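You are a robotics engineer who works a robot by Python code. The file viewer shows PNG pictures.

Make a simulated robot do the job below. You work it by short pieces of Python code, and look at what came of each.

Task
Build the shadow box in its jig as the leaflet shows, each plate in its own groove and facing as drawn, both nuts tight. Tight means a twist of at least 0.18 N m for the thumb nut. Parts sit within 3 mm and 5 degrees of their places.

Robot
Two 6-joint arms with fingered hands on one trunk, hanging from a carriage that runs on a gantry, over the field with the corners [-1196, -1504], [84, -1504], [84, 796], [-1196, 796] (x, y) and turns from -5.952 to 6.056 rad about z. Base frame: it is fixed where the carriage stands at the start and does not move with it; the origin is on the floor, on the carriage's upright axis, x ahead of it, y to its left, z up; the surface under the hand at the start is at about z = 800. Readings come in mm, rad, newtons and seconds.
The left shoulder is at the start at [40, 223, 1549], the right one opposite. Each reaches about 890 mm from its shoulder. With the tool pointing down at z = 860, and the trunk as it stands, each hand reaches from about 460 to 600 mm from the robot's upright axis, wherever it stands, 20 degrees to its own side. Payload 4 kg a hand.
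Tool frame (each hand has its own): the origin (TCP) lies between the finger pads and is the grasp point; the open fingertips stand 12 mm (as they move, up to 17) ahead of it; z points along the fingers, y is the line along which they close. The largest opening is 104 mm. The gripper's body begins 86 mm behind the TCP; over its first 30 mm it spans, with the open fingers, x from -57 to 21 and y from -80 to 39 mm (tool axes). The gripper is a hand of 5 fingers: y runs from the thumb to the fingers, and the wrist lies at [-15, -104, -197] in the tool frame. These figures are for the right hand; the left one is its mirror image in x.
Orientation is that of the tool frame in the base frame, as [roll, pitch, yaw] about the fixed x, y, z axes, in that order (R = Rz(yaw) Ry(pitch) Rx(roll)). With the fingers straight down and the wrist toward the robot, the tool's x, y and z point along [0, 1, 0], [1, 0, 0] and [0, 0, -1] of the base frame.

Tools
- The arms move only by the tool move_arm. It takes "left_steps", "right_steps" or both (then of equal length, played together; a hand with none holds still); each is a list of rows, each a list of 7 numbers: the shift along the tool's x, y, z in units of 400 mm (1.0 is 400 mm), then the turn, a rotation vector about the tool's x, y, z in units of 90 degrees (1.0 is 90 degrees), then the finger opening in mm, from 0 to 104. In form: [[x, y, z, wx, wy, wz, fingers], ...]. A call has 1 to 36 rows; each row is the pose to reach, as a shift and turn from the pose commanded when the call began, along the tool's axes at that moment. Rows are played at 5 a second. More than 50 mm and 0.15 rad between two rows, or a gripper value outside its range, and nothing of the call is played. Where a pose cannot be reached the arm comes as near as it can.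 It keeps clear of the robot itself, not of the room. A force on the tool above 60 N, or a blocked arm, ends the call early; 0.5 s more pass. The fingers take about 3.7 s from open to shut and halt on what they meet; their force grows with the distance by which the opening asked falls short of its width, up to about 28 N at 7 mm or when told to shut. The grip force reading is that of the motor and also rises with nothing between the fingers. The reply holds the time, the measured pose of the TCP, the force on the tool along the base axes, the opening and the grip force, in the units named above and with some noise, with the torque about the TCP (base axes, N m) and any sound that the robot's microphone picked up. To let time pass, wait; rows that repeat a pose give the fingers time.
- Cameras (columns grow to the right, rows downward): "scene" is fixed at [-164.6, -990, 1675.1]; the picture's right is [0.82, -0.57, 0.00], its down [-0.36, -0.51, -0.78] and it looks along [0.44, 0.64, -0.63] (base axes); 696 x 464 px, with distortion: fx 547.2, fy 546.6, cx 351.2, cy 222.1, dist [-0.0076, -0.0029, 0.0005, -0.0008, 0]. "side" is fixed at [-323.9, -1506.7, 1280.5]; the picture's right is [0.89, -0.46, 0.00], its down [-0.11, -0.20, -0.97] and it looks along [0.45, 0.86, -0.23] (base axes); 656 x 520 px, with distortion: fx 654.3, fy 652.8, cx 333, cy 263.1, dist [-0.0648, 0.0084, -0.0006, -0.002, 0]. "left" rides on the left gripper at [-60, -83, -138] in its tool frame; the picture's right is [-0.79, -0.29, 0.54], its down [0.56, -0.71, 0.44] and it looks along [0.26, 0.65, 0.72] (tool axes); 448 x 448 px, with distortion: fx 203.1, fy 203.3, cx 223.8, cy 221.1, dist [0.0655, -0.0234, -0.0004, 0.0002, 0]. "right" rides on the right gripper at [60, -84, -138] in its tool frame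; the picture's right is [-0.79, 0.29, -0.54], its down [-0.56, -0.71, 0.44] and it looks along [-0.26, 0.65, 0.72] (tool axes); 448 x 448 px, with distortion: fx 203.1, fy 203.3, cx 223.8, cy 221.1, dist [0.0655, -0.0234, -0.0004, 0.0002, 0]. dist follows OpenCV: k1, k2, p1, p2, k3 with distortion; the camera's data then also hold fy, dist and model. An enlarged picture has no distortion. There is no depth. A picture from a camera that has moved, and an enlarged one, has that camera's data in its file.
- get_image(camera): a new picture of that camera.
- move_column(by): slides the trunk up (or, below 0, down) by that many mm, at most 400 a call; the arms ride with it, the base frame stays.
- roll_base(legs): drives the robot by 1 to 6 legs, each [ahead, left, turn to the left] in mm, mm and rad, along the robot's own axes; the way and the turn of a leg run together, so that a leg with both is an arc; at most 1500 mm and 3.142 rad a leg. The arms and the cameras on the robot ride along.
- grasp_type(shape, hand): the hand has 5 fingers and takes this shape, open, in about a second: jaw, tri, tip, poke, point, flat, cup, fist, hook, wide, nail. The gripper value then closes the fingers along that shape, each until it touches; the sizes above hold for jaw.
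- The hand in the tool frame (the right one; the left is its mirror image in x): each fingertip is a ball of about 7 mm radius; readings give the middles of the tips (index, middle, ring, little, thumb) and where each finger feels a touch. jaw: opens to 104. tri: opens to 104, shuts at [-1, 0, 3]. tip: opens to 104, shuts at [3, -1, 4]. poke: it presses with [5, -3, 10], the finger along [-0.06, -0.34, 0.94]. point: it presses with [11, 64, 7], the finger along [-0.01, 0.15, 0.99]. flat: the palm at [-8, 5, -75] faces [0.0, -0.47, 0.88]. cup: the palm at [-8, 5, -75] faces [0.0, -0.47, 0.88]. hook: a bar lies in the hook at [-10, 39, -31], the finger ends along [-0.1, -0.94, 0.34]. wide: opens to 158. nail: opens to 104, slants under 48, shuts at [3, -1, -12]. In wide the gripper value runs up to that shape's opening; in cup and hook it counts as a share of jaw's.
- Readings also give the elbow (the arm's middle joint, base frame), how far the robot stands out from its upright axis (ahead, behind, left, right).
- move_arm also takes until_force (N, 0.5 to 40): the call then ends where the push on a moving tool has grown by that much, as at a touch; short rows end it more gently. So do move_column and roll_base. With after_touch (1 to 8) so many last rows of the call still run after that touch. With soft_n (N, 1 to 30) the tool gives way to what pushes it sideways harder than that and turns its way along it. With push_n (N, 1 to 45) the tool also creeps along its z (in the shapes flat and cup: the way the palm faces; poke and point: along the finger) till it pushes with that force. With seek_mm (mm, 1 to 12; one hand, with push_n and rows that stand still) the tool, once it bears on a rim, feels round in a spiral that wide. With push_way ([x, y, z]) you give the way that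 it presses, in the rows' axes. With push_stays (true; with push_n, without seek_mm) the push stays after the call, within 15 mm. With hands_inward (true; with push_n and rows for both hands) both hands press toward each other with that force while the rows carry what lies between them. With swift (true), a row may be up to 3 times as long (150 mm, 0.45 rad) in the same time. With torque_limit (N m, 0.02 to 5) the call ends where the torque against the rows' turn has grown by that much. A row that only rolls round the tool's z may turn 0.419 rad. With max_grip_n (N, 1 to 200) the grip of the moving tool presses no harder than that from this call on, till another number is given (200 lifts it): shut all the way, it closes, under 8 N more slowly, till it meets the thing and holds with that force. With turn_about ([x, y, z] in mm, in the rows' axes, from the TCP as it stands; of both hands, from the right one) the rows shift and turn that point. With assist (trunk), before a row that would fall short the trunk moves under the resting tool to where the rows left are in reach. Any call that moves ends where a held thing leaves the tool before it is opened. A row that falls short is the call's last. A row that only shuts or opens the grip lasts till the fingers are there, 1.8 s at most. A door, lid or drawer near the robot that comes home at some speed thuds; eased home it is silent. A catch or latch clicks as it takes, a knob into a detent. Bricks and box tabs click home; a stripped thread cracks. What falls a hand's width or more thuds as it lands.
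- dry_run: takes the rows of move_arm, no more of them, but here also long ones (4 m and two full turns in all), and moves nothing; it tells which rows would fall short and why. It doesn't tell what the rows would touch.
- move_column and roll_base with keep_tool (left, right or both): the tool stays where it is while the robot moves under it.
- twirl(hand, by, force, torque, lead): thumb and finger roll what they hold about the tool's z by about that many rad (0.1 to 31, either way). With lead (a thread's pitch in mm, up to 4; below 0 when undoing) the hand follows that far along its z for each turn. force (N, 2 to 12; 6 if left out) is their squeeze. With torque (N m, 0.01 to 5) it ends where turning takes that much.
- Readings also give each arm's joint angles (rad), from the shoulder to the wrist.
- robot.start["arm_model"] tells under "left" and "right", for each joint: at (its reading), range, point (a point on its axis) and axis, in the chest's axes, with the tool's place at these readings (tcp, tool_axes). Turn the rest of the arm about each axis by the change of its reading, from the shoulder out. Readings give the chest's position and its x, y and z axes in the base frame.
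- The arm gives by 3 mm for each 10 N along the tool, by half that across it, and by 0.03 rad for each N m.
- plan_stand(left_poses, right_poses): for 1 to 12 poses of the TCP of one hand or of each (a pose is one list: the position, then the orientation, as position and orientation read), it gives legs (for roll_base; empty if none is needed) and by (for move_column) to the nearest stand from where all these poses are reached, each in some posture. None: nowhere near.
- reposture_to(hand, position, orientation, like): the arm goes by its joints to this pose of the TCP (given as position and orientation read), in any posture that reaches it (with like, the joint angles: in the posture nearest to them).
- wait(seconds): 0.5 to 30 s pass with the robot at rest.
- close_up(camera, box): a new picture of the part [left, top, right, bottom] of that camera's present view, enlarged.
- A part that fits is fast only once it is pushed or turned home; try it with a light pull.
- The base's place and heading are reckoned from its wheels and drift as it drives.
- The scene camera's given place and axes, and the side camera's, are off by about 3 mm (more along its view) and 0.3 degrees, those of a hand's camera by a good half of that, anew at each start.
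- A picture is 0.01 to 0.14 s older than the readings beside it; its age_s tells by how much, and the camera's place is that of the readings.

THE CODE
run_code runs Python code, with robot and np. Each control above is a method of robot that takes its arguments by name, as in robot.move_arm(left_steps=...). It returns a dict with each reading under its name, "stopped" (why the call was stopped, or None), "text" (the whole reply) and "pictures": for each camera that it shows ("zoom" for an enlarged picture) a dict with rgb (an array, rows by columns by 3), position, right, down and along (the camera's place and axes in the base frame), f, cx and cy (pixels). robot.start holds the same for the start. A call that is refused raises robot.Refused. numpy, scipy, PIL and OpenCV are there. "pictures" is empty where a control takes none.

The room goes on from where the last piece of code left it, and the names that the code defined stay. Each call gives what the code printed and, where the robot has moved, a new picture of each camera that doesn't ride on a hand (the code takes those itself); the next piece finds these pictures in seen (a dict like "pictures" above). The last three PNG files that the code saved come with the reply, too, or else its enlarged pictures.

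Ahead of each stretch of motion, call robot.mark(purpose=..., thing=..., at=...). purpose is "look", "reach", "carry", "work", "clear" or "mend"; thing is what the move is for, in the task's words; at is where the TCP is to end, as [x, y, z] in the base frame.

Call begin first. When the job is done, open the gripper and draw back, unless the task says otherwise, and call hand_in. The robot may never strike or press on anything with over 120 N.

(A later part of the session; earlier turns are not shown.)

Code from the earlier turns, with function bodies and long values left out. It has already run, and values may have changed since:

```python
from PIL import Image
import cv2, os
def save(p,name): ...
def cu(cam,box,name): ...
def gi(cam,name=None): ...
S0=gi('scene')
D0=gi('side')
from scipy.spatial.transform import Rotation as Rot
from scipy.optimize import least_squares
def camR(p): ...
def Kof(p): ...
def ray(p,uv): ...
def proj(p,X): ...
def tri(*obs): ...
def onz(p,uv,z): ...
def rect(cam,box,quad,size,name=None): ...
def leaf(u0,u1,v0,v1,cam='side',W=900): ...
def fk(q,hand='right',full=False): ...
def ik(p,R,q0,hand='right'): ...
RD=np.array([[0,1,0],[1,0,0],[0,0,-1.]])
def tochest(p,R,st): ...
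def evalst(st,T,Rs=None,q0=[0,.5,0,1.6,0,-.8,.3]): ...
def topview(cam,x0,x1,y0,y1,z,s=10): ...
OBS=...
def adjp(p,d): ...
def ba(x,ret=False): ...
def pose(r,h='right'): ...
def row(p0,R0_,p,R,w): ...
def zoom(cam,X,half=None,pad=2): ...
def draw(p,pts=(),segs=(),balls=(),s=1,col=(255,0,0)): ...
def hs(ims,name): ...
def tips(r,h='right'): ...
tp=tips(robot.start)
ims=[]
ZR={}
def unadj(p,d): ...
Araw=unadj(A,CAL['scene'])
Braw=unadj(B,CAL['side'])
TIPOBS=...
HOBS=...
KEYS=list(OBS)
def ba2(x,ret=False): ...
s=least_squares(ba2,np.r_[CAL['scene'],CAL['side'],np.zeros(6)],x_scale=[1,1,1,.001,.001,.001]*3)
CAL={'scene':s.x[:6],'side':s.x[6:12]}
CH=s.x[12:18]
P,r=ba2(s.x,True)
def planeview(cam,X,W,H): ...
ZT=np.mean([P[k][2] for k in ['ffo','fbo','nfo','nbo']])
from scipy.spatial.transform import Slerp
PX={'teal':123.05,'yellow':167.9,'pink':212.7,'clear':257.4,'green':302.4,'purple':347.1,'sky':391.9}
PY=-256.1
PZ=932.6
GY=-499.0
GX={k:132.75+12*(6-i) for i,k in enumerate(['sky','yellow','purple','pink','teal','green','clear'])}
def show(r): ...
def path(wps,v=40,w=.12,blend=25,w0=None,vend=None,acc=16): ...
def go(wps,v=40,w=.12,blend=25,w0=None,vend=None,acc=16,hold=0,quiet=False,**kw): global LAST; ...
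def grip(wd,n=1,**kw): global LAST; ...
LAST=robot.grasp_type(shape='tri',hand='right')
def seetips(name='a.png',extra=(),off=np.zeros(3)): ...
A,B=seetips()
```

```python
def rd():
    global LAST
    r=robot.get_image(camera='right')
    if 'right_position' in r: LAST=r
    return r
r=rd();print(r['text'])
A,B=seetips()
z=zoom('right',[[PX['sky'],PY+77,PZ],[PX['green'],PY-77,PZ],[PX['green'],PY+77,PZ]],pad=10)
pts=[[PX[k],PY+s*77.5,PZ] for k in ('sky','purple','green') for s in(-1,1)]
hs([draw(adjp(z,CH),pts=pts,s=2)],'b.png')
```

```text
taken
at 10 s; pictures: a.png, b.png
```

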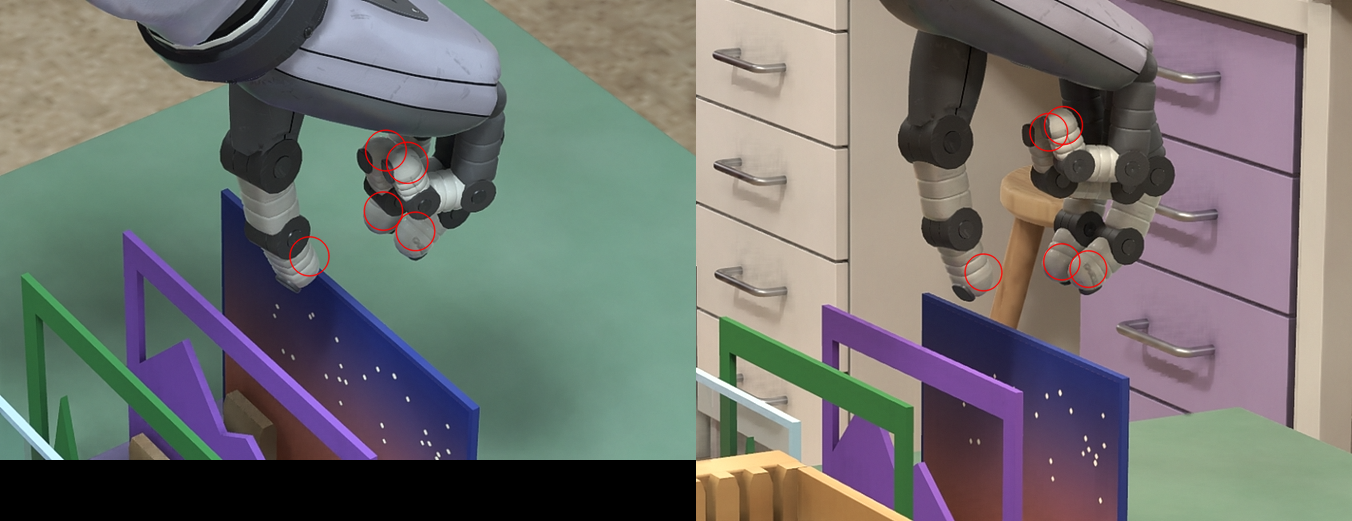

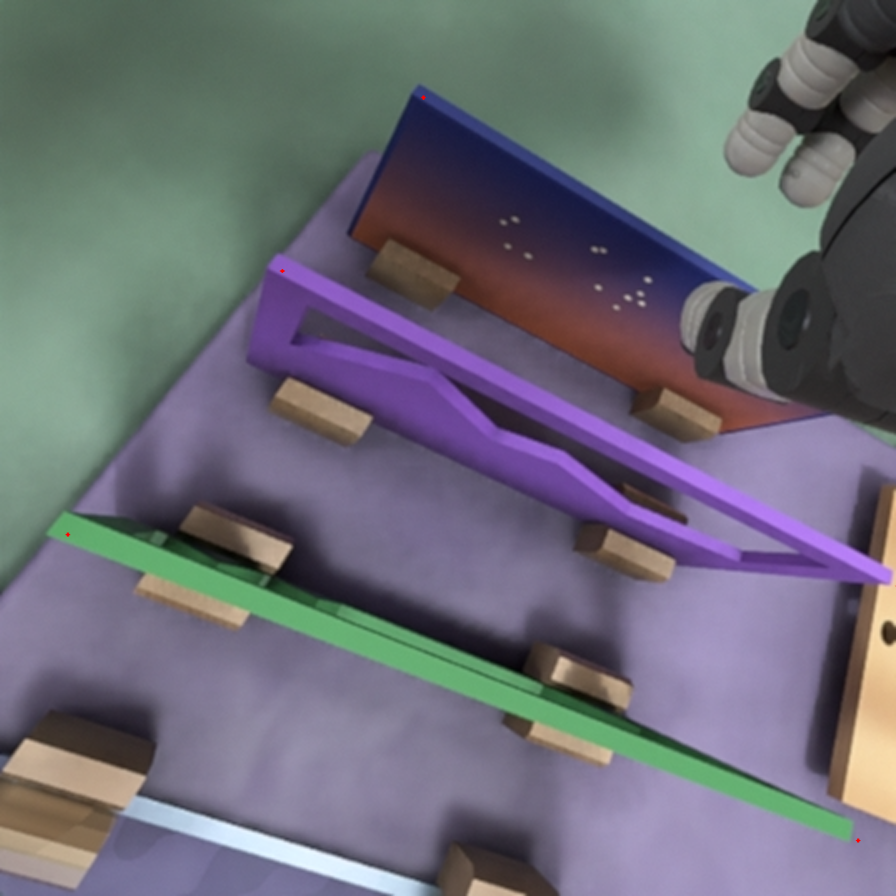

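```python
go([((PX['sky']+.2,PY+2,PZ-3),RD,18)],w0=26,v=14)
grip(0,1,max_grip_n=16)
A,B=seetips()
```

```text
t 10.6 stop None p [389.2, -255.1, 928.0] o [3.141, 0.0, 1.572] F [-0.4, 1.1, 0.3] M [-0.02, 0.0, 0.04] w 18.7 g 0.1
    right_fingertips: [[6.6, 16.1, 4.1], [-10.3, 15.8, 2.4], [-26.4, -6.8, -56.2], [-41.8, -9.5, -61.5], [-0.1, -16.3, 3.3]]
    right_joint angles: [0.648, -0.023, 0.0, 0.445, -0.052, -0.449, 0.047]
    right joints allow a turn about the tool's z of: [0.0, 0.0]
    robot x, y, heading: [-248.5, 0.6, -0.002]
    chest position: [-249.7, -0.1, 1547.6]
t 12.3 stop None p [389.3, -255.1, 928.1] o [3.141, 0.002, 1.575] F [0.7, -0.4, -0.4] M [0.0, -0.04, 0.06] w 0.3 g 15.7
    right_mean force: [-0.03, 0.1, -0.01]
    right_fingertips: [[6.2, 6.0, 2.6], [-10.3, 6.1, 3.8], [-26.5, -7.5, -61.1], [-41.9, -10.1, -67.6], [0.3, -7.7, 3.1]]
    right_touch: [[6.1, 0.9, 3.6], [-9.7, 1.6, 3.8], -, -, [0.1, -2.2, 1.3]]
    right_joint angles: [0.648, -0.023, 0.0, 0.447, -0.052, -0.449, 0.045]
    right joints allow a turn about the tool's z of: [0.0, 0.0]
    robot x, y, heading: [-248.5, 0.5, -0.002]
    chest position: [-249.6, -0.2, 1547.6]
at 12 s; pictures: scene, side, a.png
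```

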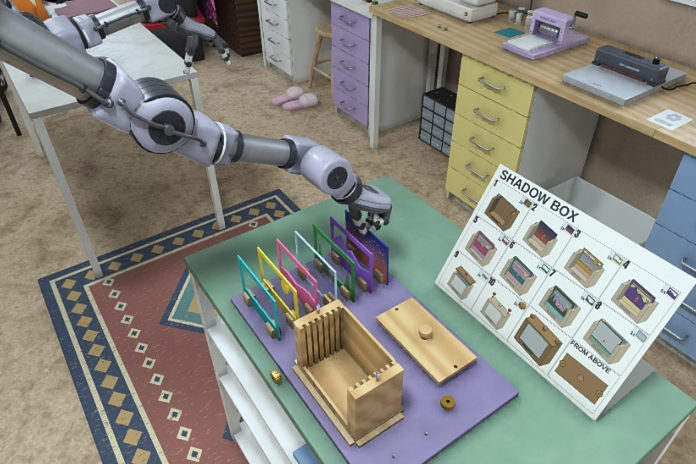

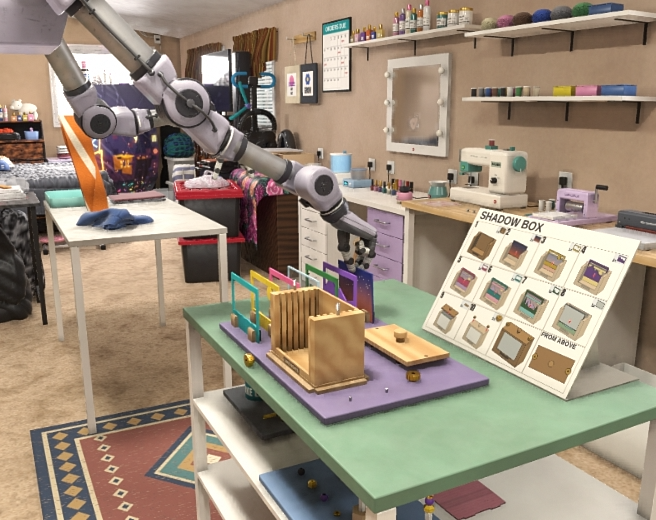

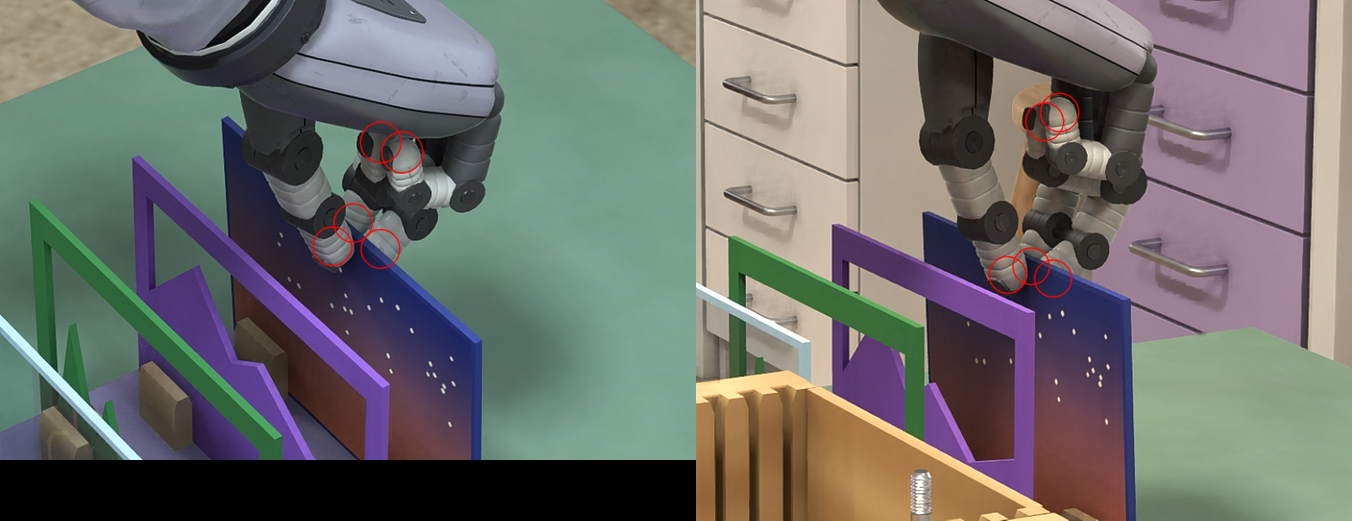

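```python
from scipy.ndimage import map_coordinates,gaussian_filter
CMD=[np.array([389.1,-254.9,928.1]),RD.copy()]
def path(wps,v=40,w=.12,blend=25,w0=None,vend=None,acc=16):
    p0,Rq=CMD
    Ps=[p0]+[np.array(a[0],float) for a in wps];Rs=[Rq]+[a[1] for a in wps];Ws=[wps[0][2] if w0 is None else w0]+[a[2] for a in wps]
    L=[0]
    for i in range(len(wps)):
        L.append(L[-1]+max(np.linalg.norm(Ps[i+1]-Ps[i]),Rot.from_matrix(Rs[i].T@Rs[i+1]).magnitude()*v/w,1e-3))
    L=np.array(L);sl=Slerp(L,Rot.from_matrix(np.array(Rs)));Ps=np.array(Ps)
    lin=lambda s:np.array([np.interp(s,L,Ps[:,j]) for j in range(3)])
    def pos(s):
        for i in range(1,len(L)-1):
            b=min(blend,(L[i]-L[i-1])/2,(L[i+1]-L[i])/2)
            if abs(s-L[i])<b:
                t=(s-L[i]+b)/(2*b);return (1-t)**2*lin(L[i]-b)+2*t*(1-t)*Ps[i]+t*t*lin(L[i]+b)
        return lin(s)
    n=1
    while True:
        st=np.array([min(v,acc*(i+1),(vend or acc*.6)+acc*.8*(n-1-i)) for i in range(n)],float)
        if st.sum()>=L[-1]:break
        n+=1
    ss=np.minimum(np.cumsum(st)*L[-1]/st.sum(),L[-1])
    return [row(p0,Rq,pos(s),sl(s).as_matrix(),np.interp(s,L,Ws)) for s in ss]
def go(wps,v=40,w=.12,blend=25,w0=None,vend=None,acc=16,hold=0,quiet=False,**kw):
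    global LAST,CMD
    rows=path(wps,v,w,blend,w0,vend,acc);rows+=[rows[-1]]*hold
    LAST=robot.move_arm(right_steps=rows,**kw)
    CMD=list(pose(LAST)) if (LAST['stopped'] or 'push_n' in kw or 'soft_n' in kw) else [np.array(wps[-1][0],float),wps[-1][1]]
    if not quiet:show(LAST);print('    err',pose(LAST)[0]-np.array(wps[-1][0]))
    return LAST
DIM=np.array([4.0,155.0,114.0])
def box_edges(dim,campos):
    """visible edges (local coords, origin = middle of the bottom face); campos in local coords"""
    lo=np.array([-dim[0]/2,-dim[1]/2,0]);hi=np.array([dim[0]/2,dim[1]/2,dim[2]]);E=[]
    for ax in range(3):
        a,b=[i for i in range(3) if i!=ax]
        for sa in(0,1):
            for sb in(0,1):
                va=campos[a]>hi[a] if sa else campos[a]<lo[a];vb=campos[b]>hi[b] if sb else campos[b]<lo[b]
                if va or vb:
                    u=np.zeros(3);u[a]=sa;u[b]=sb;u2=u.copy();u2[ax]=1
                    E.append((u-[.5,.5,0],u2-[.5,.5,0],va!=vb))
    return E
def fitbox(pics,c,rv,dim=DIM,radii=(10,6,4,3,3),fitdim=False,zmin=None,step=2.5):
    x=np.r_[c,rv,dim].astype(float)
    G=[gaussian_filter(np.asarray(p['rgb']).astype(float),(.8,.8,0)) for p in pics]
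    Wd=lambda x,U:(U*x[6:9])@Rot.from_rotvec(x[3:6]).as_matrix().T+x[:3]
    for rad in radii:
        M=[]
        for p,g in zip(pics,G):
            cl=Rot.from_rotvec(x[3:6]).as_matrix().T@(p['position']-x[:3]);U=[];Q=[];N=[];Wt=[]
            for a,b,sil in box_edges(x[6:9],cl):
                if rad>4 and not sil: continue
                n=max(2,int(np.linalg.norm((b-a)*x[6:9])/step));t=(np.arange(n)+1)/(n+1);u=a+t[:,None]*(b-a)
                X=Wd(x,u);uv=proj(p,X);d=uv[-1]-uv[0];d/=np.linalg.norm(d);nn=np.array([-d[1],d[0]])
                s=np.arange(-rad-1,rad+1.01,.25);pp=uv[:,None,:]+s[None,:,None]*nn
                val=np.stack([map_coordinates(g[:,:,k],[pp[...,1],pp[...,0]],order=1,mode='nearest') for k in range(3)],-1)
                gr=np.linalg.norm(val[:,8:]-val[:,:-8],axis=-1);s=s[4:-4]
                j=(gr*np.exp(-.5*(s/rad)**2)).argmax(1);gm=gr[np.arange(n),j]
                ok=(gm>8)&(j>0)&(j<len(s)-1)&(uv[:,0]>3)&(uv[:,1]>3)&(uv[:,0]<g.shape[1]-4)&(uv[:,1]<g.shape[0]-4)
                if zmin: ok&=X[:,2]>zmin
                U+=list(u[ok]);Q+=list((uv+s[j][:,None]*nn)[ok]);N+=[nn]*ok.sum()
            M.append((p,np.array(U),np.array(Q),np.array(N)))
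        k=9 if fitdim else 6
        def f(y):
            xx=x.copy();xx[:k]=y
            return np.concatenate([((proj(p,Wd(xx,U))-Q)*N).sum(1) for p,U,Q,N in M])
        s=least_squares(f,x[:k],loss='cauchy',f_scale=max(.6,rad/6),x_scale=([1]*3+[.01]*3+[1]*3)[:k]);x[:k]=s.x
    ims=[]
    for p in pics:
        cl=Rot.from_rotvec(x[3:6]).as_matrix().T@(p['position']-x[:3])
        pts=[]
        for a,b,_ in box_edges(x[6:9],cl): pts+=[Wd(x,a+t*(b-a)) for t in np.linspace(0,1,2+int(np.linalg.norm((b-a)*x[6:9])/25))]
        ims.append(draw(p,pts=pts))
    return x,(int((np.abs(s.fun)<.8).sum()),len(s.fun)),ims
def corners(c,dim=DIM,m=8):
    return np.array([[c[0]+sx*(dim[0]/2+m),c[1]+sy*(dim[1]/2+m),c[2]+z] for sx in(-1,1) for sy in(-1,1) for z in(-m,dim[2]+m)])
def plate(c,rv=(0,0,0),name='a.png',dim=None,**kw):
    dim=DIM if dim is None else dim
    pics=[zoom(cam,corners(c,dim)) for cam in('scene','side')]
    x,n,ims=fitbox(pics,c,rv,dim,**kw)
    if name:hs(ims,name)
    print('fit',x[:3],'deg',np.degrees(x[3:6]),'dim',x[6:],n);return x
x=plate([PX['teal'],PY,818.6],fitdim=True,radii=(4,3,3,2),name='b.png')
x=plate([PX['yellow'],PY,818.6],fitdim=True,radii=(4,3,3,2),name=None)
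x=plate([PX['purple'],PY,818.6],fitdim=True,radii=(4,3,3,2),name=None)
x=plate([PX['sky'],PY,818.6],fitdim=True)
```

```text
fit [ 122.96 -255.47  817.9 ] deg [ 0.11 -0.02  0.11] dim [  3.09 155.21 114.83] (566, 587)
fit [ 168.12 -255.35  817.48] deg [ 0.17 -0.15  0.18] dim [  3.25 155.1  115.14] (478, 510)
fit [ 347.21 -255.47  817.99] deg [0.02 0.08 0.1 ] dim [  3.14 155.44 114.42] (452, 466)
fit [ 392.66 -255.07  818.25] deg [ 0.3  -2.68  0.04] dim [  3.27 154.82 114.73] (379, 504)
at 12 s; pictures: b.png, a.png
```

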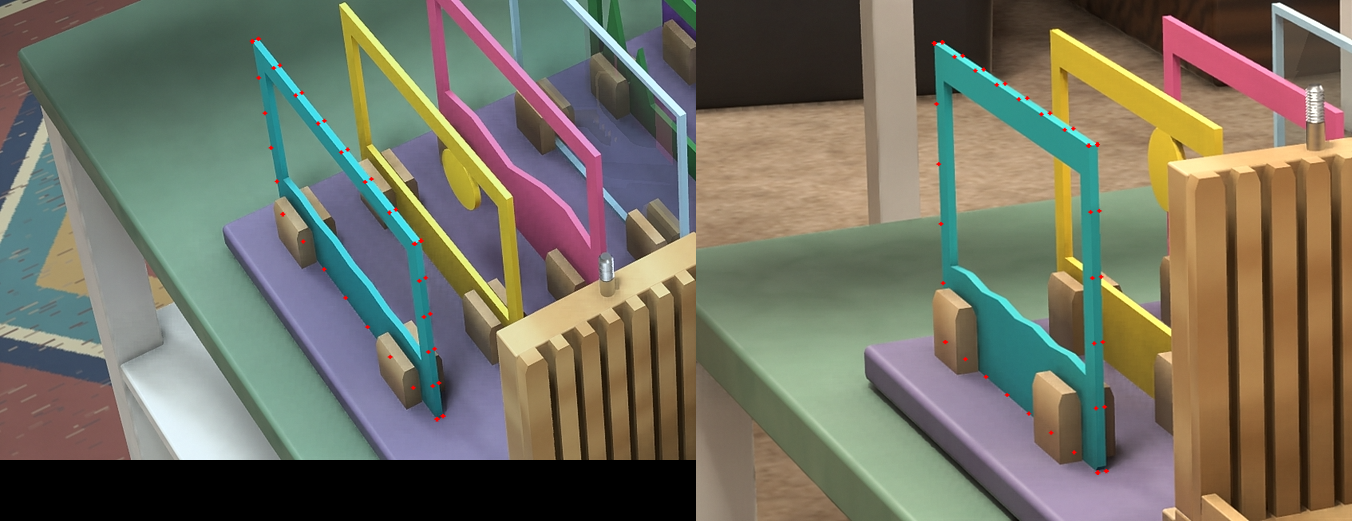

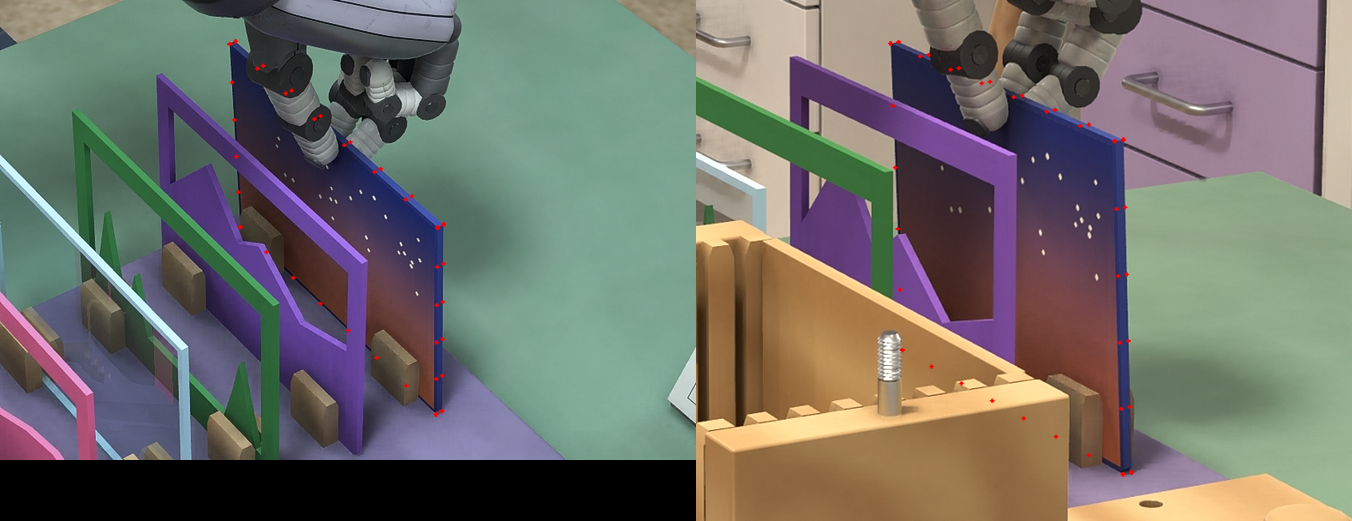

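```python
DIM=np.array([3.1,155.15,114.8]);PY=-255.4;PZ=932.7
robot.mark(purpose='carry',thing='sky plate',at=[GX['sky'],GY,957])
go([((392.5,-254.9,945),RD,0),((392.5,-254.9,1082),RD,0),((GX['sky']+1,GY,1084),RD,0),((GX['sky']+1,GY,1065),RD,0)],blend=30)
x=plate([GX['sky'],GY,955],radii=(20,12,6,4,3,2))
```

```text
t 15.7 stop None p [206.3, -498.4, 1066.0] o [3.141, 0.0, 1.573] F [1.1, 0.6, -0.4] M [-0.04, 0.04, -0.03] w 0.3 g 15.8
    right_fingertips: [[6.5, 6.0, 4.1], [-9.6, 5.0, 4.4], [-27.0, -5.2, -65.7], [-42.6, -7.7, -70.0], [0.1, -7.0, 1.7]]
    right_touch: [[6.5, 2.7, 4.2], [-10.4, 0.5, 3.2], -, -, [-1.2, -2.2, 3.7]]
    right_joint angles: [-0.129, 0.745, 0.0, 1.689, 0.679, -0.887, 0.103]
    right joints allow a turn about the tool's z of: [3.316, -1.92]
    robot x, y, heading: [-248.5, 0.6, -0.002]
    chest position: [-249.7, -0.0, 1547.6]
    err [0.55 0.6  1.  ]
fit [ 198.29 -497.16  955.39] deg [ 0.15  4.12 -3.64] dim [  3.1  155.15 114.8 ] (458, 509)
at 16 s; pictures: scene, side, a.png
```

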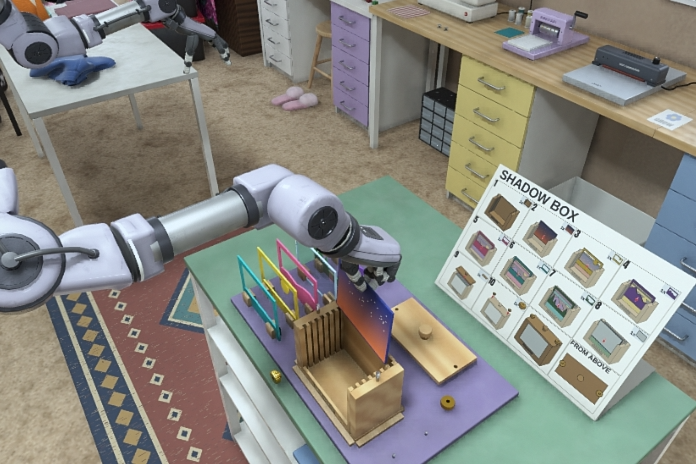

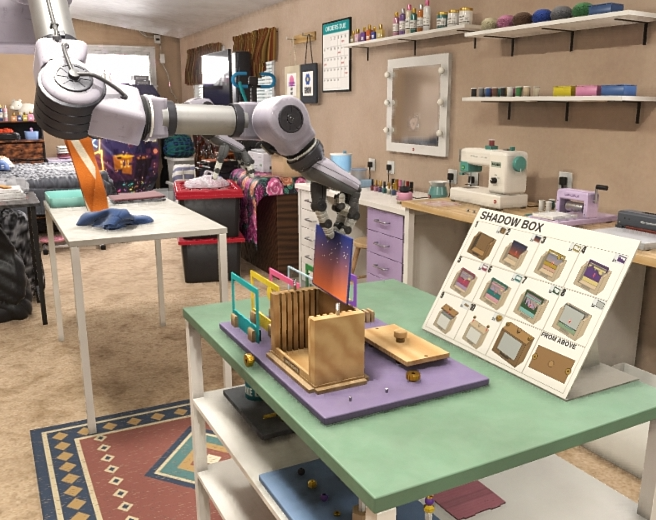

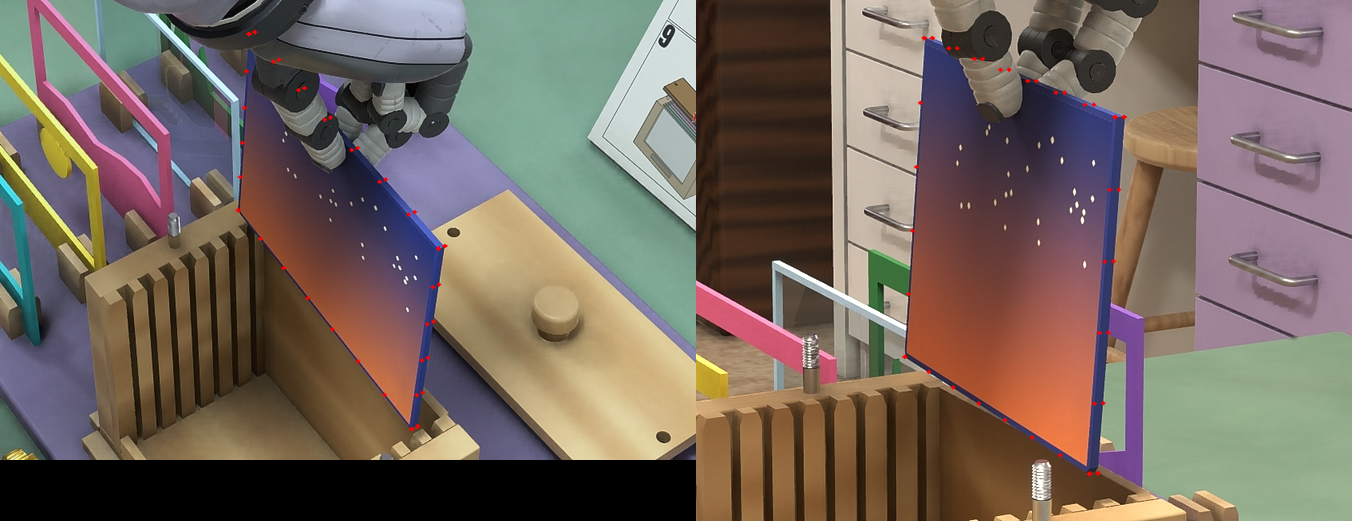

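```python
xa=plate([168.6,-585.9,830],dim=np.array([95.5,16,114.5]),radii=(4,3,2,2),fitdim=True,name='b.png',zmin=850,step=2)
xb=plate([168.3,-412.4,830],dim=np.array([95.5,15.6,114.5]),radii=(4,3,2,2),fitdim=True,name=None,zmin=935,step=1.5)
for q in (xa,xb):print('top centre',q[:3]+Rot.from_rotvec(q[3:6]).apply([0,0,q[8]]))
RB=Rot.from_rotvec(np.radians([.08,0,.11])).as_matrix()
def handfor(x,c,Rt=None,base=None):
    """hand pose that brings the measured thing x to c, Rt"""
    Rt=RB if Rt is None else Rt
    p,R=base or CMD
    D=Rt@Rot.from_rotvec(x[3:6]).as_matrix().T
    return np.array(c,float)+D@(p-x[:3]),D@R
p,R=handfor(x,[GX['sky'],GY,949])
go([(p,R,0)],v=12,w=.04)
x=plate([GX['sky'],GY,949],radii=(12,6,4,3,2))
```

```text
fit [    128.29    2375.42 -145483.96] deg [1.16 0.02 0.03] dim [    95.65     15.82 146458.26] (371, 403)
fit [   178.09    356.   -22417.04] deg [ 1.88 -0.02 -0.01] dim [   96.03    15.41 23374.59] (234, 271)
top centre [ 168.61 -585.9   944.36]
top centre [ 168.53 -412.76  944.9 ]
t 16.8 stop None p [204.1, -500.2, 1059.1] o [3.073, 0.003, 1.638] F [-0.4, 0.3, -0.9] M [0.01, 0.01, 0.02] w 0.3 g 15.7
    right_fingertips: [[6.5, 6.0, 4.1], [-9.6, 5.0, 4.4], [-26.7, -3.9, -66.1], [-43.4, -7.8, -70.4], [0.1, -7.0, 1.7]]
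    right_touch: [[6.2, 1.9, 2.7], [-10.2, 1.0, 3.5], -, -, [-1.5, -1.8, 3.0]]
    right_joint angles: [-0.178, 0.771, 0.0, 1.679, 0.749, -0.757, 0.014]
    right joints allow a turn about the tool's z of: [3.316, -2.443]
    robot x, y, heading: [-248.5, 0.6, -0.002]
    chest position: [-249.6, -0.2, 1547.6]
    err [-0.32  0.28  0.24]
fit [ 204.48 -495.63  949.35] deg [ 2.16 -0.19  0.1 ] dim [  3.1  155.15 114.8 ] (403, 486)
at 17 s; pictures: scene, side, b.png, a.png
```

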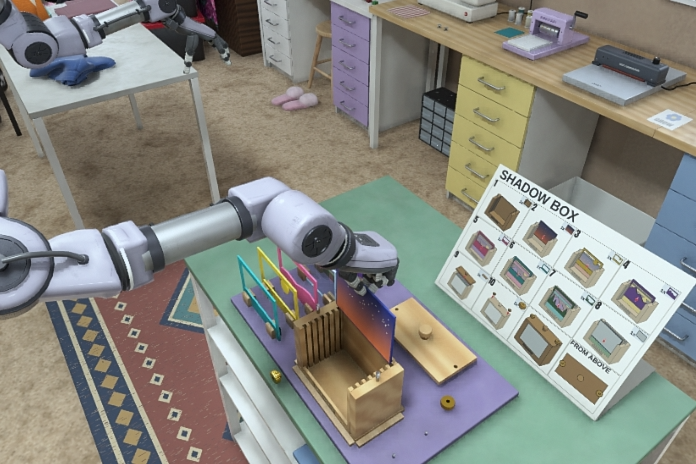

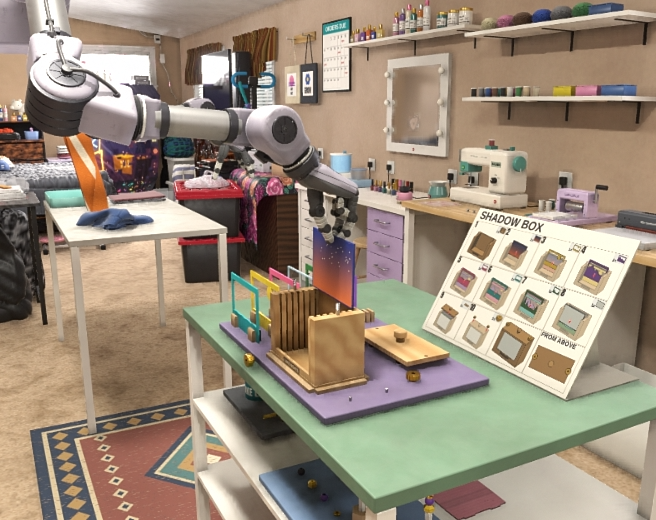

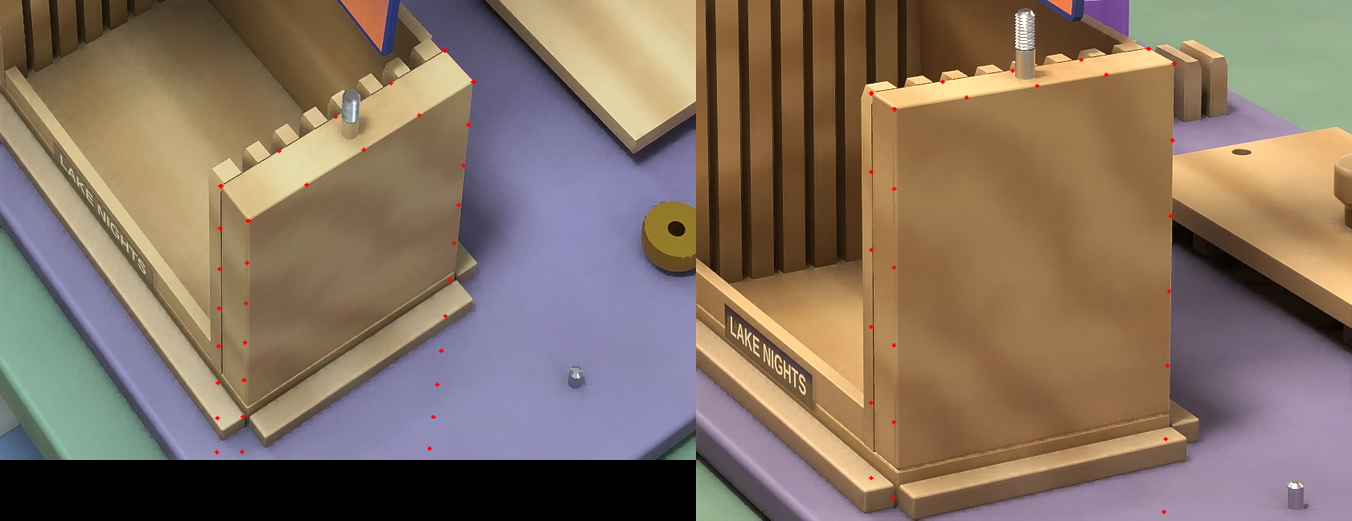

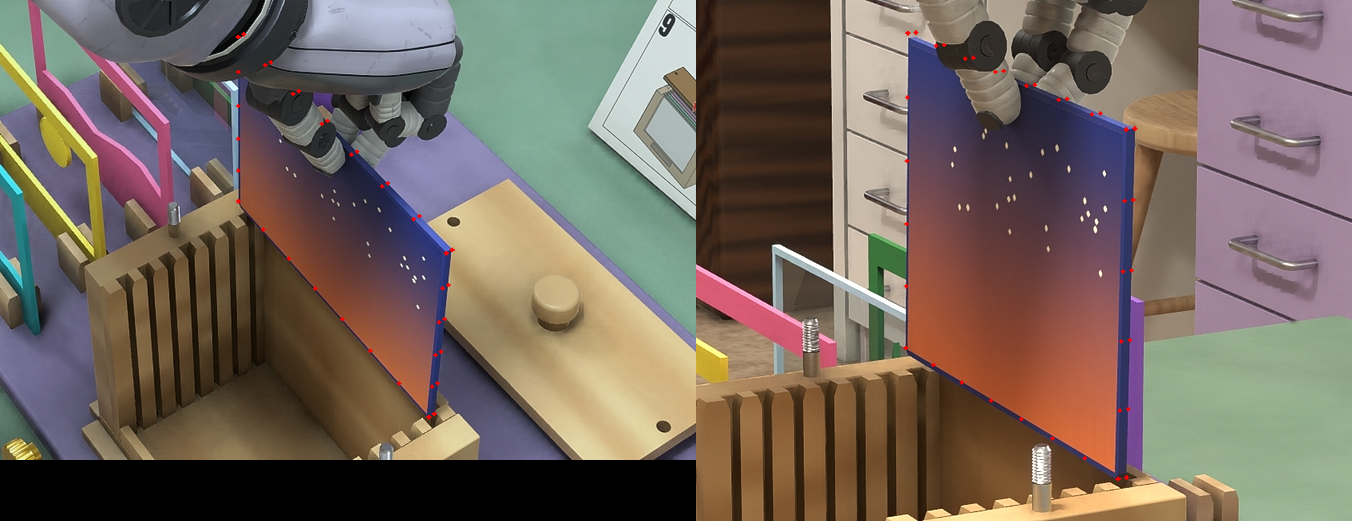

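```python
def plate(c,rv=(0,0,0),name='a.png',dim=None,wide=False,**kw):
    dim=DIM if dim is None else dim
    pics=[zoom(cam,corners(c,dim)) for cam in('scene','side')]
    out=[]
    starts=[(np.array(c,float),np.array(rv,float),r) for r in [(4,3,3,2),(7,4,3,2),(12,6,4,3,2),(20,12,6,4,3,2)]]
    for c0,r0,rad in starts:
        try: out.append(fitbox(pics,c0,r0,dim,radii=rad,**kw))
        except Exception as e: pass
    rng=np.random.default_rng(0)
    for i in range(8 if wide else 4):
        b=max(out,key=lambda o:o[1][0])[0]
        try: out.append(fitbox(pics,b[:3]+rng.normal(0,[.4,1.2,.6]),np.r_[rv[0],b[4:6]]+rng.normal(0,.004,3),dim,radii=(6,4,3,2),**kw))
        except Exception as e: pass
    x,n,ims=max(out,key=lambda o:o[1][0])
    if name:hs(ims,name)
    print('fit',x[:3],'deg',np.degrees(x[3:6]),n,[o[1][0] for o in out]);return x
x=plate([GX['sky'],GY,949])
```

```text
fit [ 203.83 -497.07  950.31] deg [ 1.66 -0.15  0.05] (434, 494) [433, 434, 405, 401, 430, 429, 424, 428]
at 17 s; pictures: a.png
```

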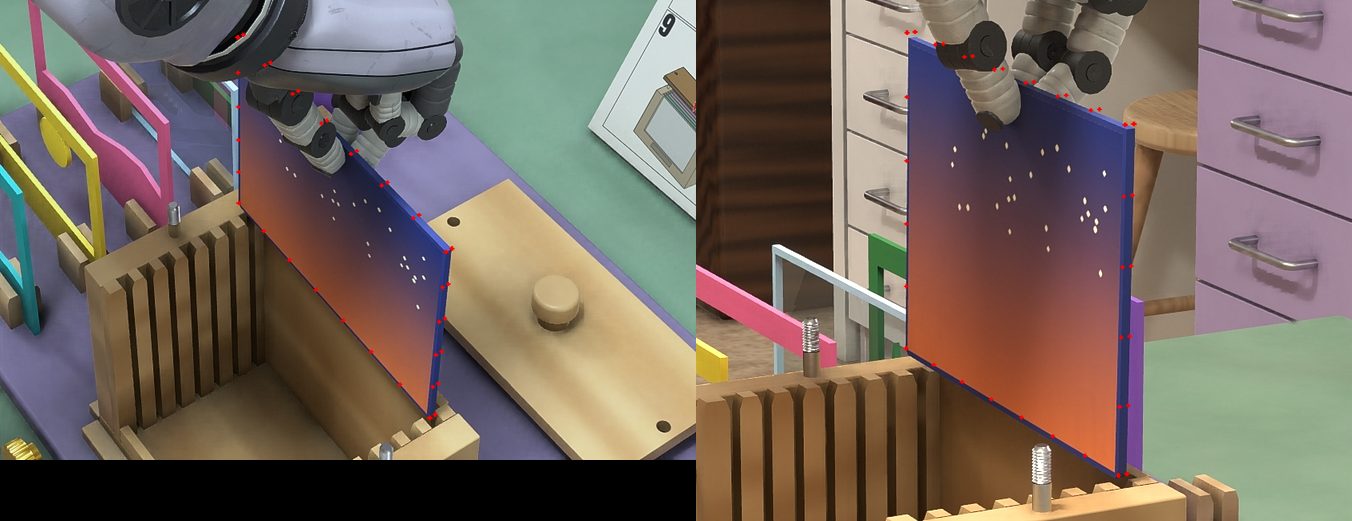

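```python
def crop(cam,X,hw=32,s=5):
    p=zoom(cam,X,58 if cam=='scene' else (55 if cam=='side' else 37))
    u=np.round(proj(p,X)[0]).astype(int);q=dict(p)
    a=np.pad(np.asarray(p['rgb']).astype(np.uint8),((hw,hw),(hw,hw),(0,0)))[u[1]:u[1]+2*hw,u[0]:u[0]+2*hw]
    q['rgb']=cv2.resize(a,None,fx=s,fy=s,interpolation=cv2.INTER_CUBIC)
    q['f']=p['f']*s;q['cx']=(p['cx']-(u[0]-hw)+.5)*s-.5;q['cy']=(p['cy']-(u[1]-hw)+.5)*s-.5
    return q
def cornercheck(x,name='b.png'):
    R=Rot.from_rotvec(x[3:6]).as_matrix();rows=[];Q={}
    for cam in('scene','side'):
        ims=[]
        for i,(sy,sz) in enumerate([(1,0),(-1,0),(1,1),(-1,1)]):
            pts=[x[:3]+R@(np.array([sx/2,sy/2,sz])*x[6:9]) for sx in(-1,1)]
            q=crop(cam,np.mean(pts,0));Q[cam,i]=q;ims.append(draw(q,pts=pts,col=(255,255,0)))
        rows.append(np.hstack(ims))
    Image.fromarray(np.vstack(rows)).save(name);return Q
Q=cornercheck(np.r_[GX['sky'],GY,949,0,0,0.002,DIM])
```

```text
at 17 s; pictures: b.png
```

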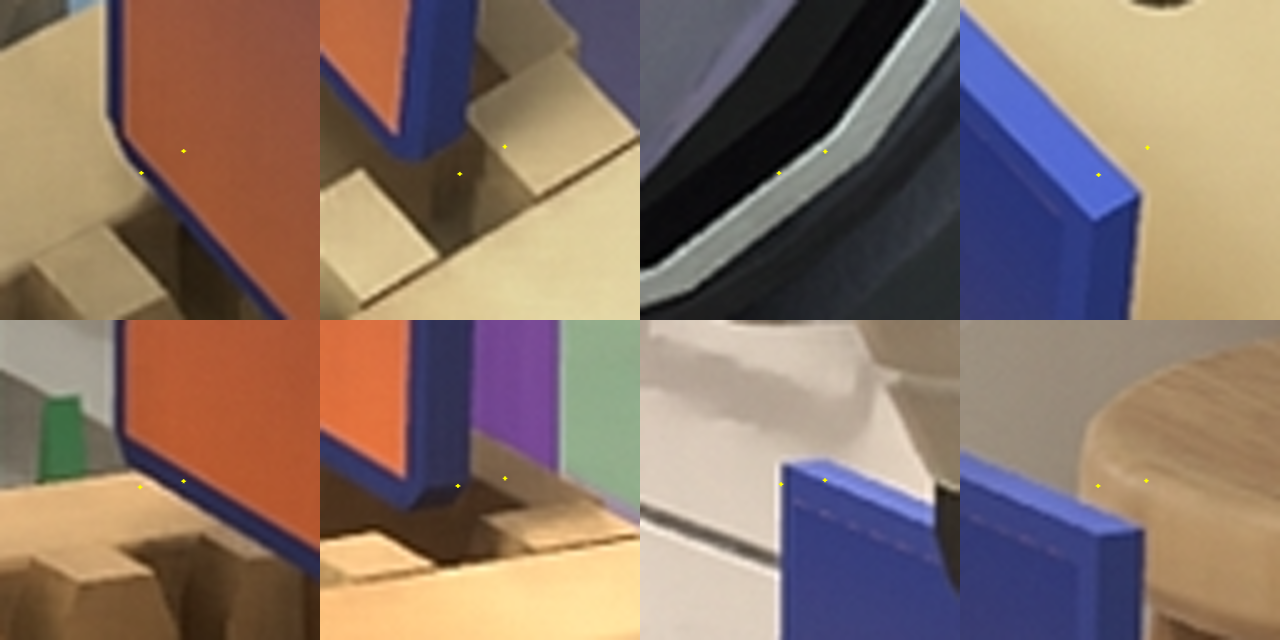

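```python
picks=[('scene',0,-1,(106,139)),('scene',1,-1,(97,179)),('scene',3,-1,(136,222)),('scene',3,1,(181,193)),('side',0,-1,(114,139)),('side',1,-1,(106,200)),('side',2,-1,(141,144)),('side',2,1,(185,139)),('side',3,-1,(137,215)),('side',3,1,(184,210))]
CS=[(1,0),(-1,0),(1,1),(-1,1)]
def fitpicks(Q,picks,x0):
    def f(y):
        R=Rot.from_rotvec(y[3:6]).as_matrix()
        return np.concatenate([proj(Q[c,i],y[:3]+R@(np.array([sx/2,CS[i][0]/2,CS[i][1]])*DIM))[0]-uv for c,i,sx,uv in picks])
    s=least_squares(f,x0[:6],x_scale=[1]*3+[.01]*3);print(s.x[:3],np.degrees(s.x[3:]),np.abs(s.fun).max());return np.r_[s.x,DIM]
x=fitpicks(Q,picks,x)
pics=[zoom(cam,corners(x[:3])) for cam in('scene','side')]
y,n,ims=fitbox(pics,x[:3],x[3:6],DIM,radii=(1.5,1.5));print(y[:3],np.degrees(y[3:6]),n);hs(ims,'a.png')
```

```text
[ 204.   -496.54  948.36] [1.49 0.2  0.09] 3.5432884538247436
[ 204.29 -495.98  948.29] [1.57 0.14 0.14] (493, 537)
at 17 s; pictures: a.png
```

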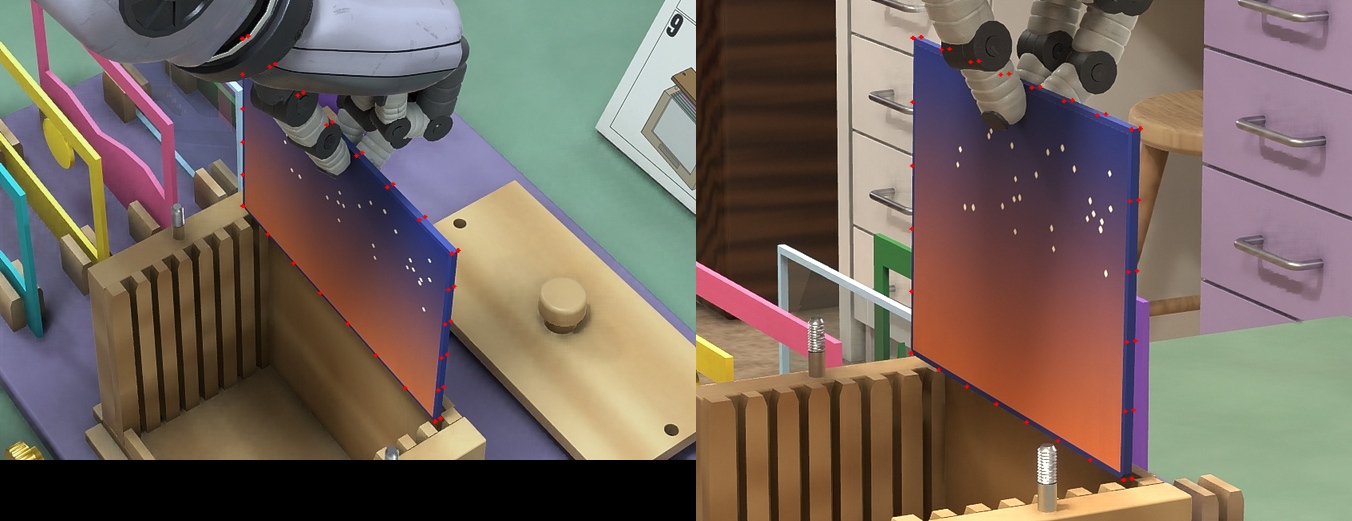

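```python
GY=-499.15
x=(x+y)/2
p,R=handfor(x,[GX['sky'],GY,946.5])
go([(p,R,0)],v=8,w=.04)
def refine(c,rv=(0,0,0),name='a.png',radii=(2.5,2,1.5,1.5),**kw):
    pics=[zoom(cam,corners(c)) for cam in('scene','side')]
    y,n,ims=fitbox(pics,np.array(c,float),np.array(rv,float),DIM,radii=radii,**kw);print(y[:3],np.degrees(y[3:6]),n);hs(ims,name);return y
y=refine([GX['sky'],GY,946.5]);Q=cornercheck(y)
```

```text
t 17.4 stop None p [205.5, -499.6, 1057.7] o [3.07, 0.027, 1.638] F [0.4, 0.2, 0.2] M [-0.02, -0.01, -0.02] w 0.3 g 16.2
    right_fingertips: [[6.5, 6.0, 4.1], [-9.6, 5.0, 4.4], [-26.7, -3.9, -66.1], [-43.4, -7.8, -70.4], [0.1, -7.0, 1.7]]
    right_touch: [[6.1, 1.4, 3.3], [-9.7, 0.8, 2.4], -, -, [-0.6, -1.3, 3.1]]
    right_joint angles: [-0.175, 0.754, 0.0, 1.681, 0.705, -0.759, 0.017]
    right joints allow a turn about the tool's z of: [3.316, -2.618]
    robot x, y, heading: [-248.5, 0.5, -0.002]
    chest position: [-249.7, -0.2, 1547.6]
    err [0.8  0.97 0.59]
[ 205.58 -498.16  946.68] [ 0.25 -0.15  0.16] (474, 493)
at 17 s; pictures: scene, side, a.png, b.png
```

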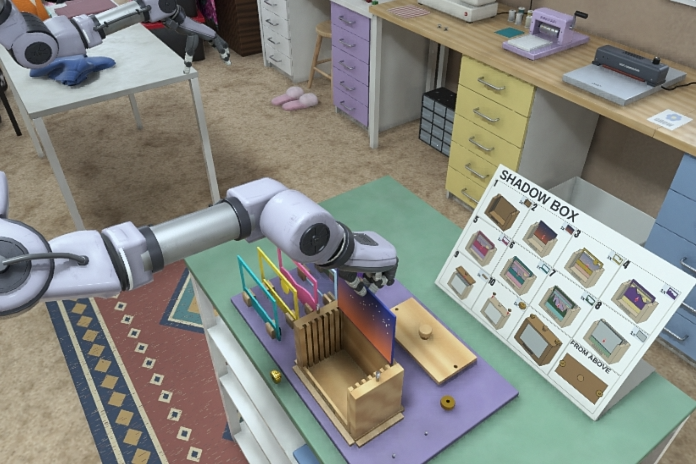

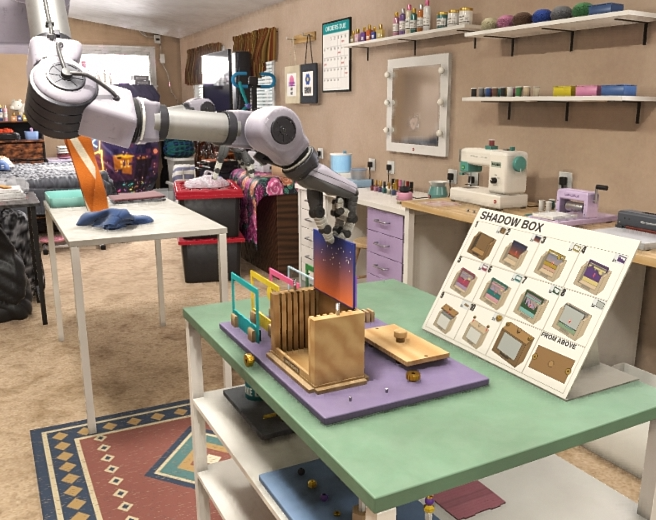

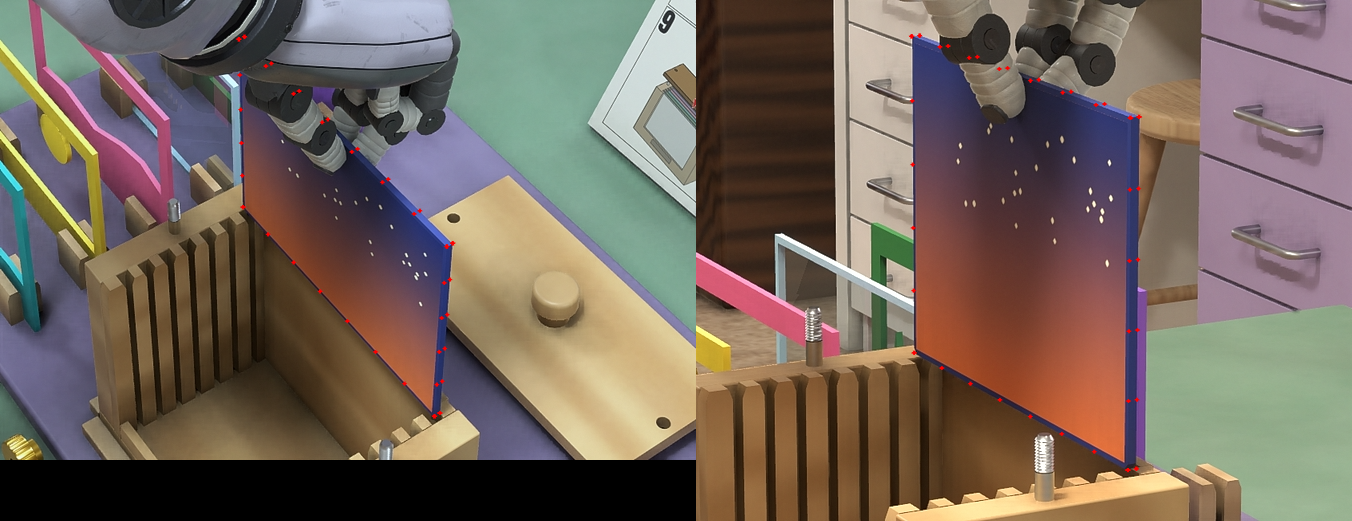

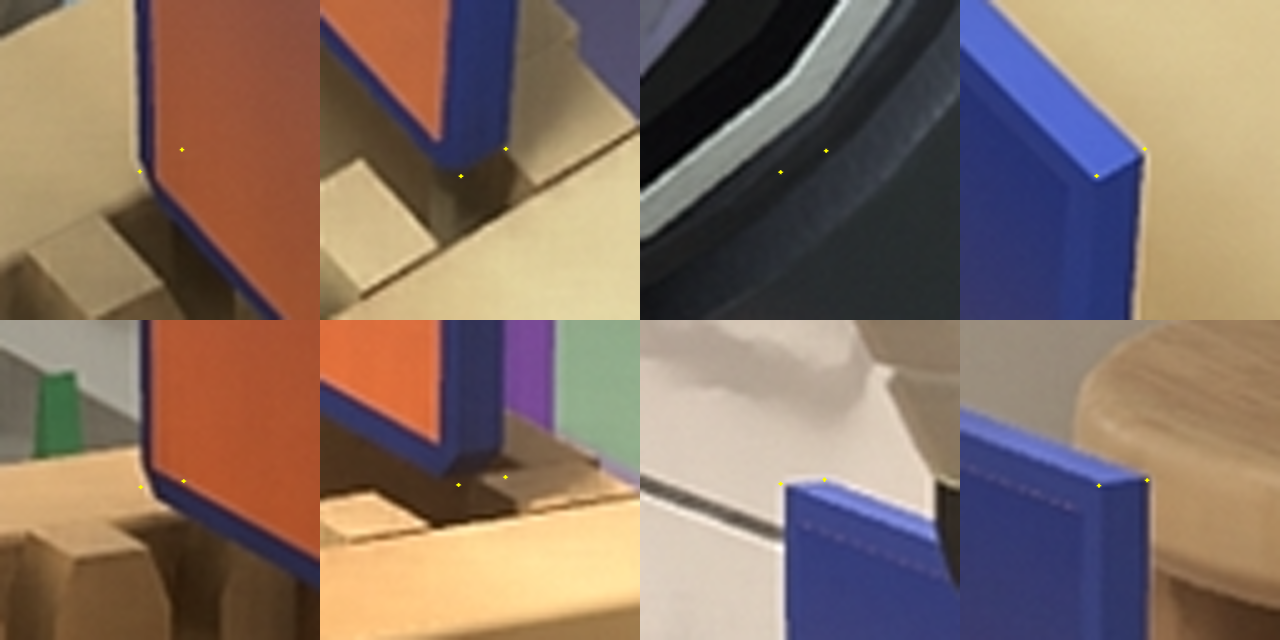

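```python
p=CMD[0]+[-.5,-.6,0];R=CMD[1]
go([(p+[0,0,-2],R,0),([p[0],p[1],958],R,0)],v=5,acc=3,vend=3,blend=1,until_force=5)
y=refine([GX['sky'],GY,LAST['right_position'][2]-111],zmin=950)
```

```text
t 21.9 stop None p [205.8, -500.1, 958.0] o [3.07, 0.027, 1.638] F [0.0, 0.5, 0.1] M [0.0, 0.04, -0.01] w 0.3 g 16.1
    right_fingertips: [[5.7, 5.7, 3.2], [-9.6, 5.0, 4.4], [-26.7, -3.9, -66.1], [-43.4, -7.8, -70.4], [1.3, -6.2, 3.3]]
    right_touch: [[5.6, 1.8, 3.3], [-10.0, 0.1, 2.8], -, -, [-1.1, -1.8, 3.6]]
    right_joint angles: [-0.047, 0.56, 0.0, 1.344, 0.756, -0.628, -0.305]
    right joints allow a turn about the tool's z of: [2.618, -1.222]
    robot x, y, heading: [-248.5, 0.6, -0.002]
    chest position: [-249.7, -0.1, 1547.6]
    err [1.6  1.07 0.  ]
[ 204.77 -500.52  848.05] [-0.02 -0.55  0.05] (190, 201)
at 22 s; pictures: scene, side, a.png
```

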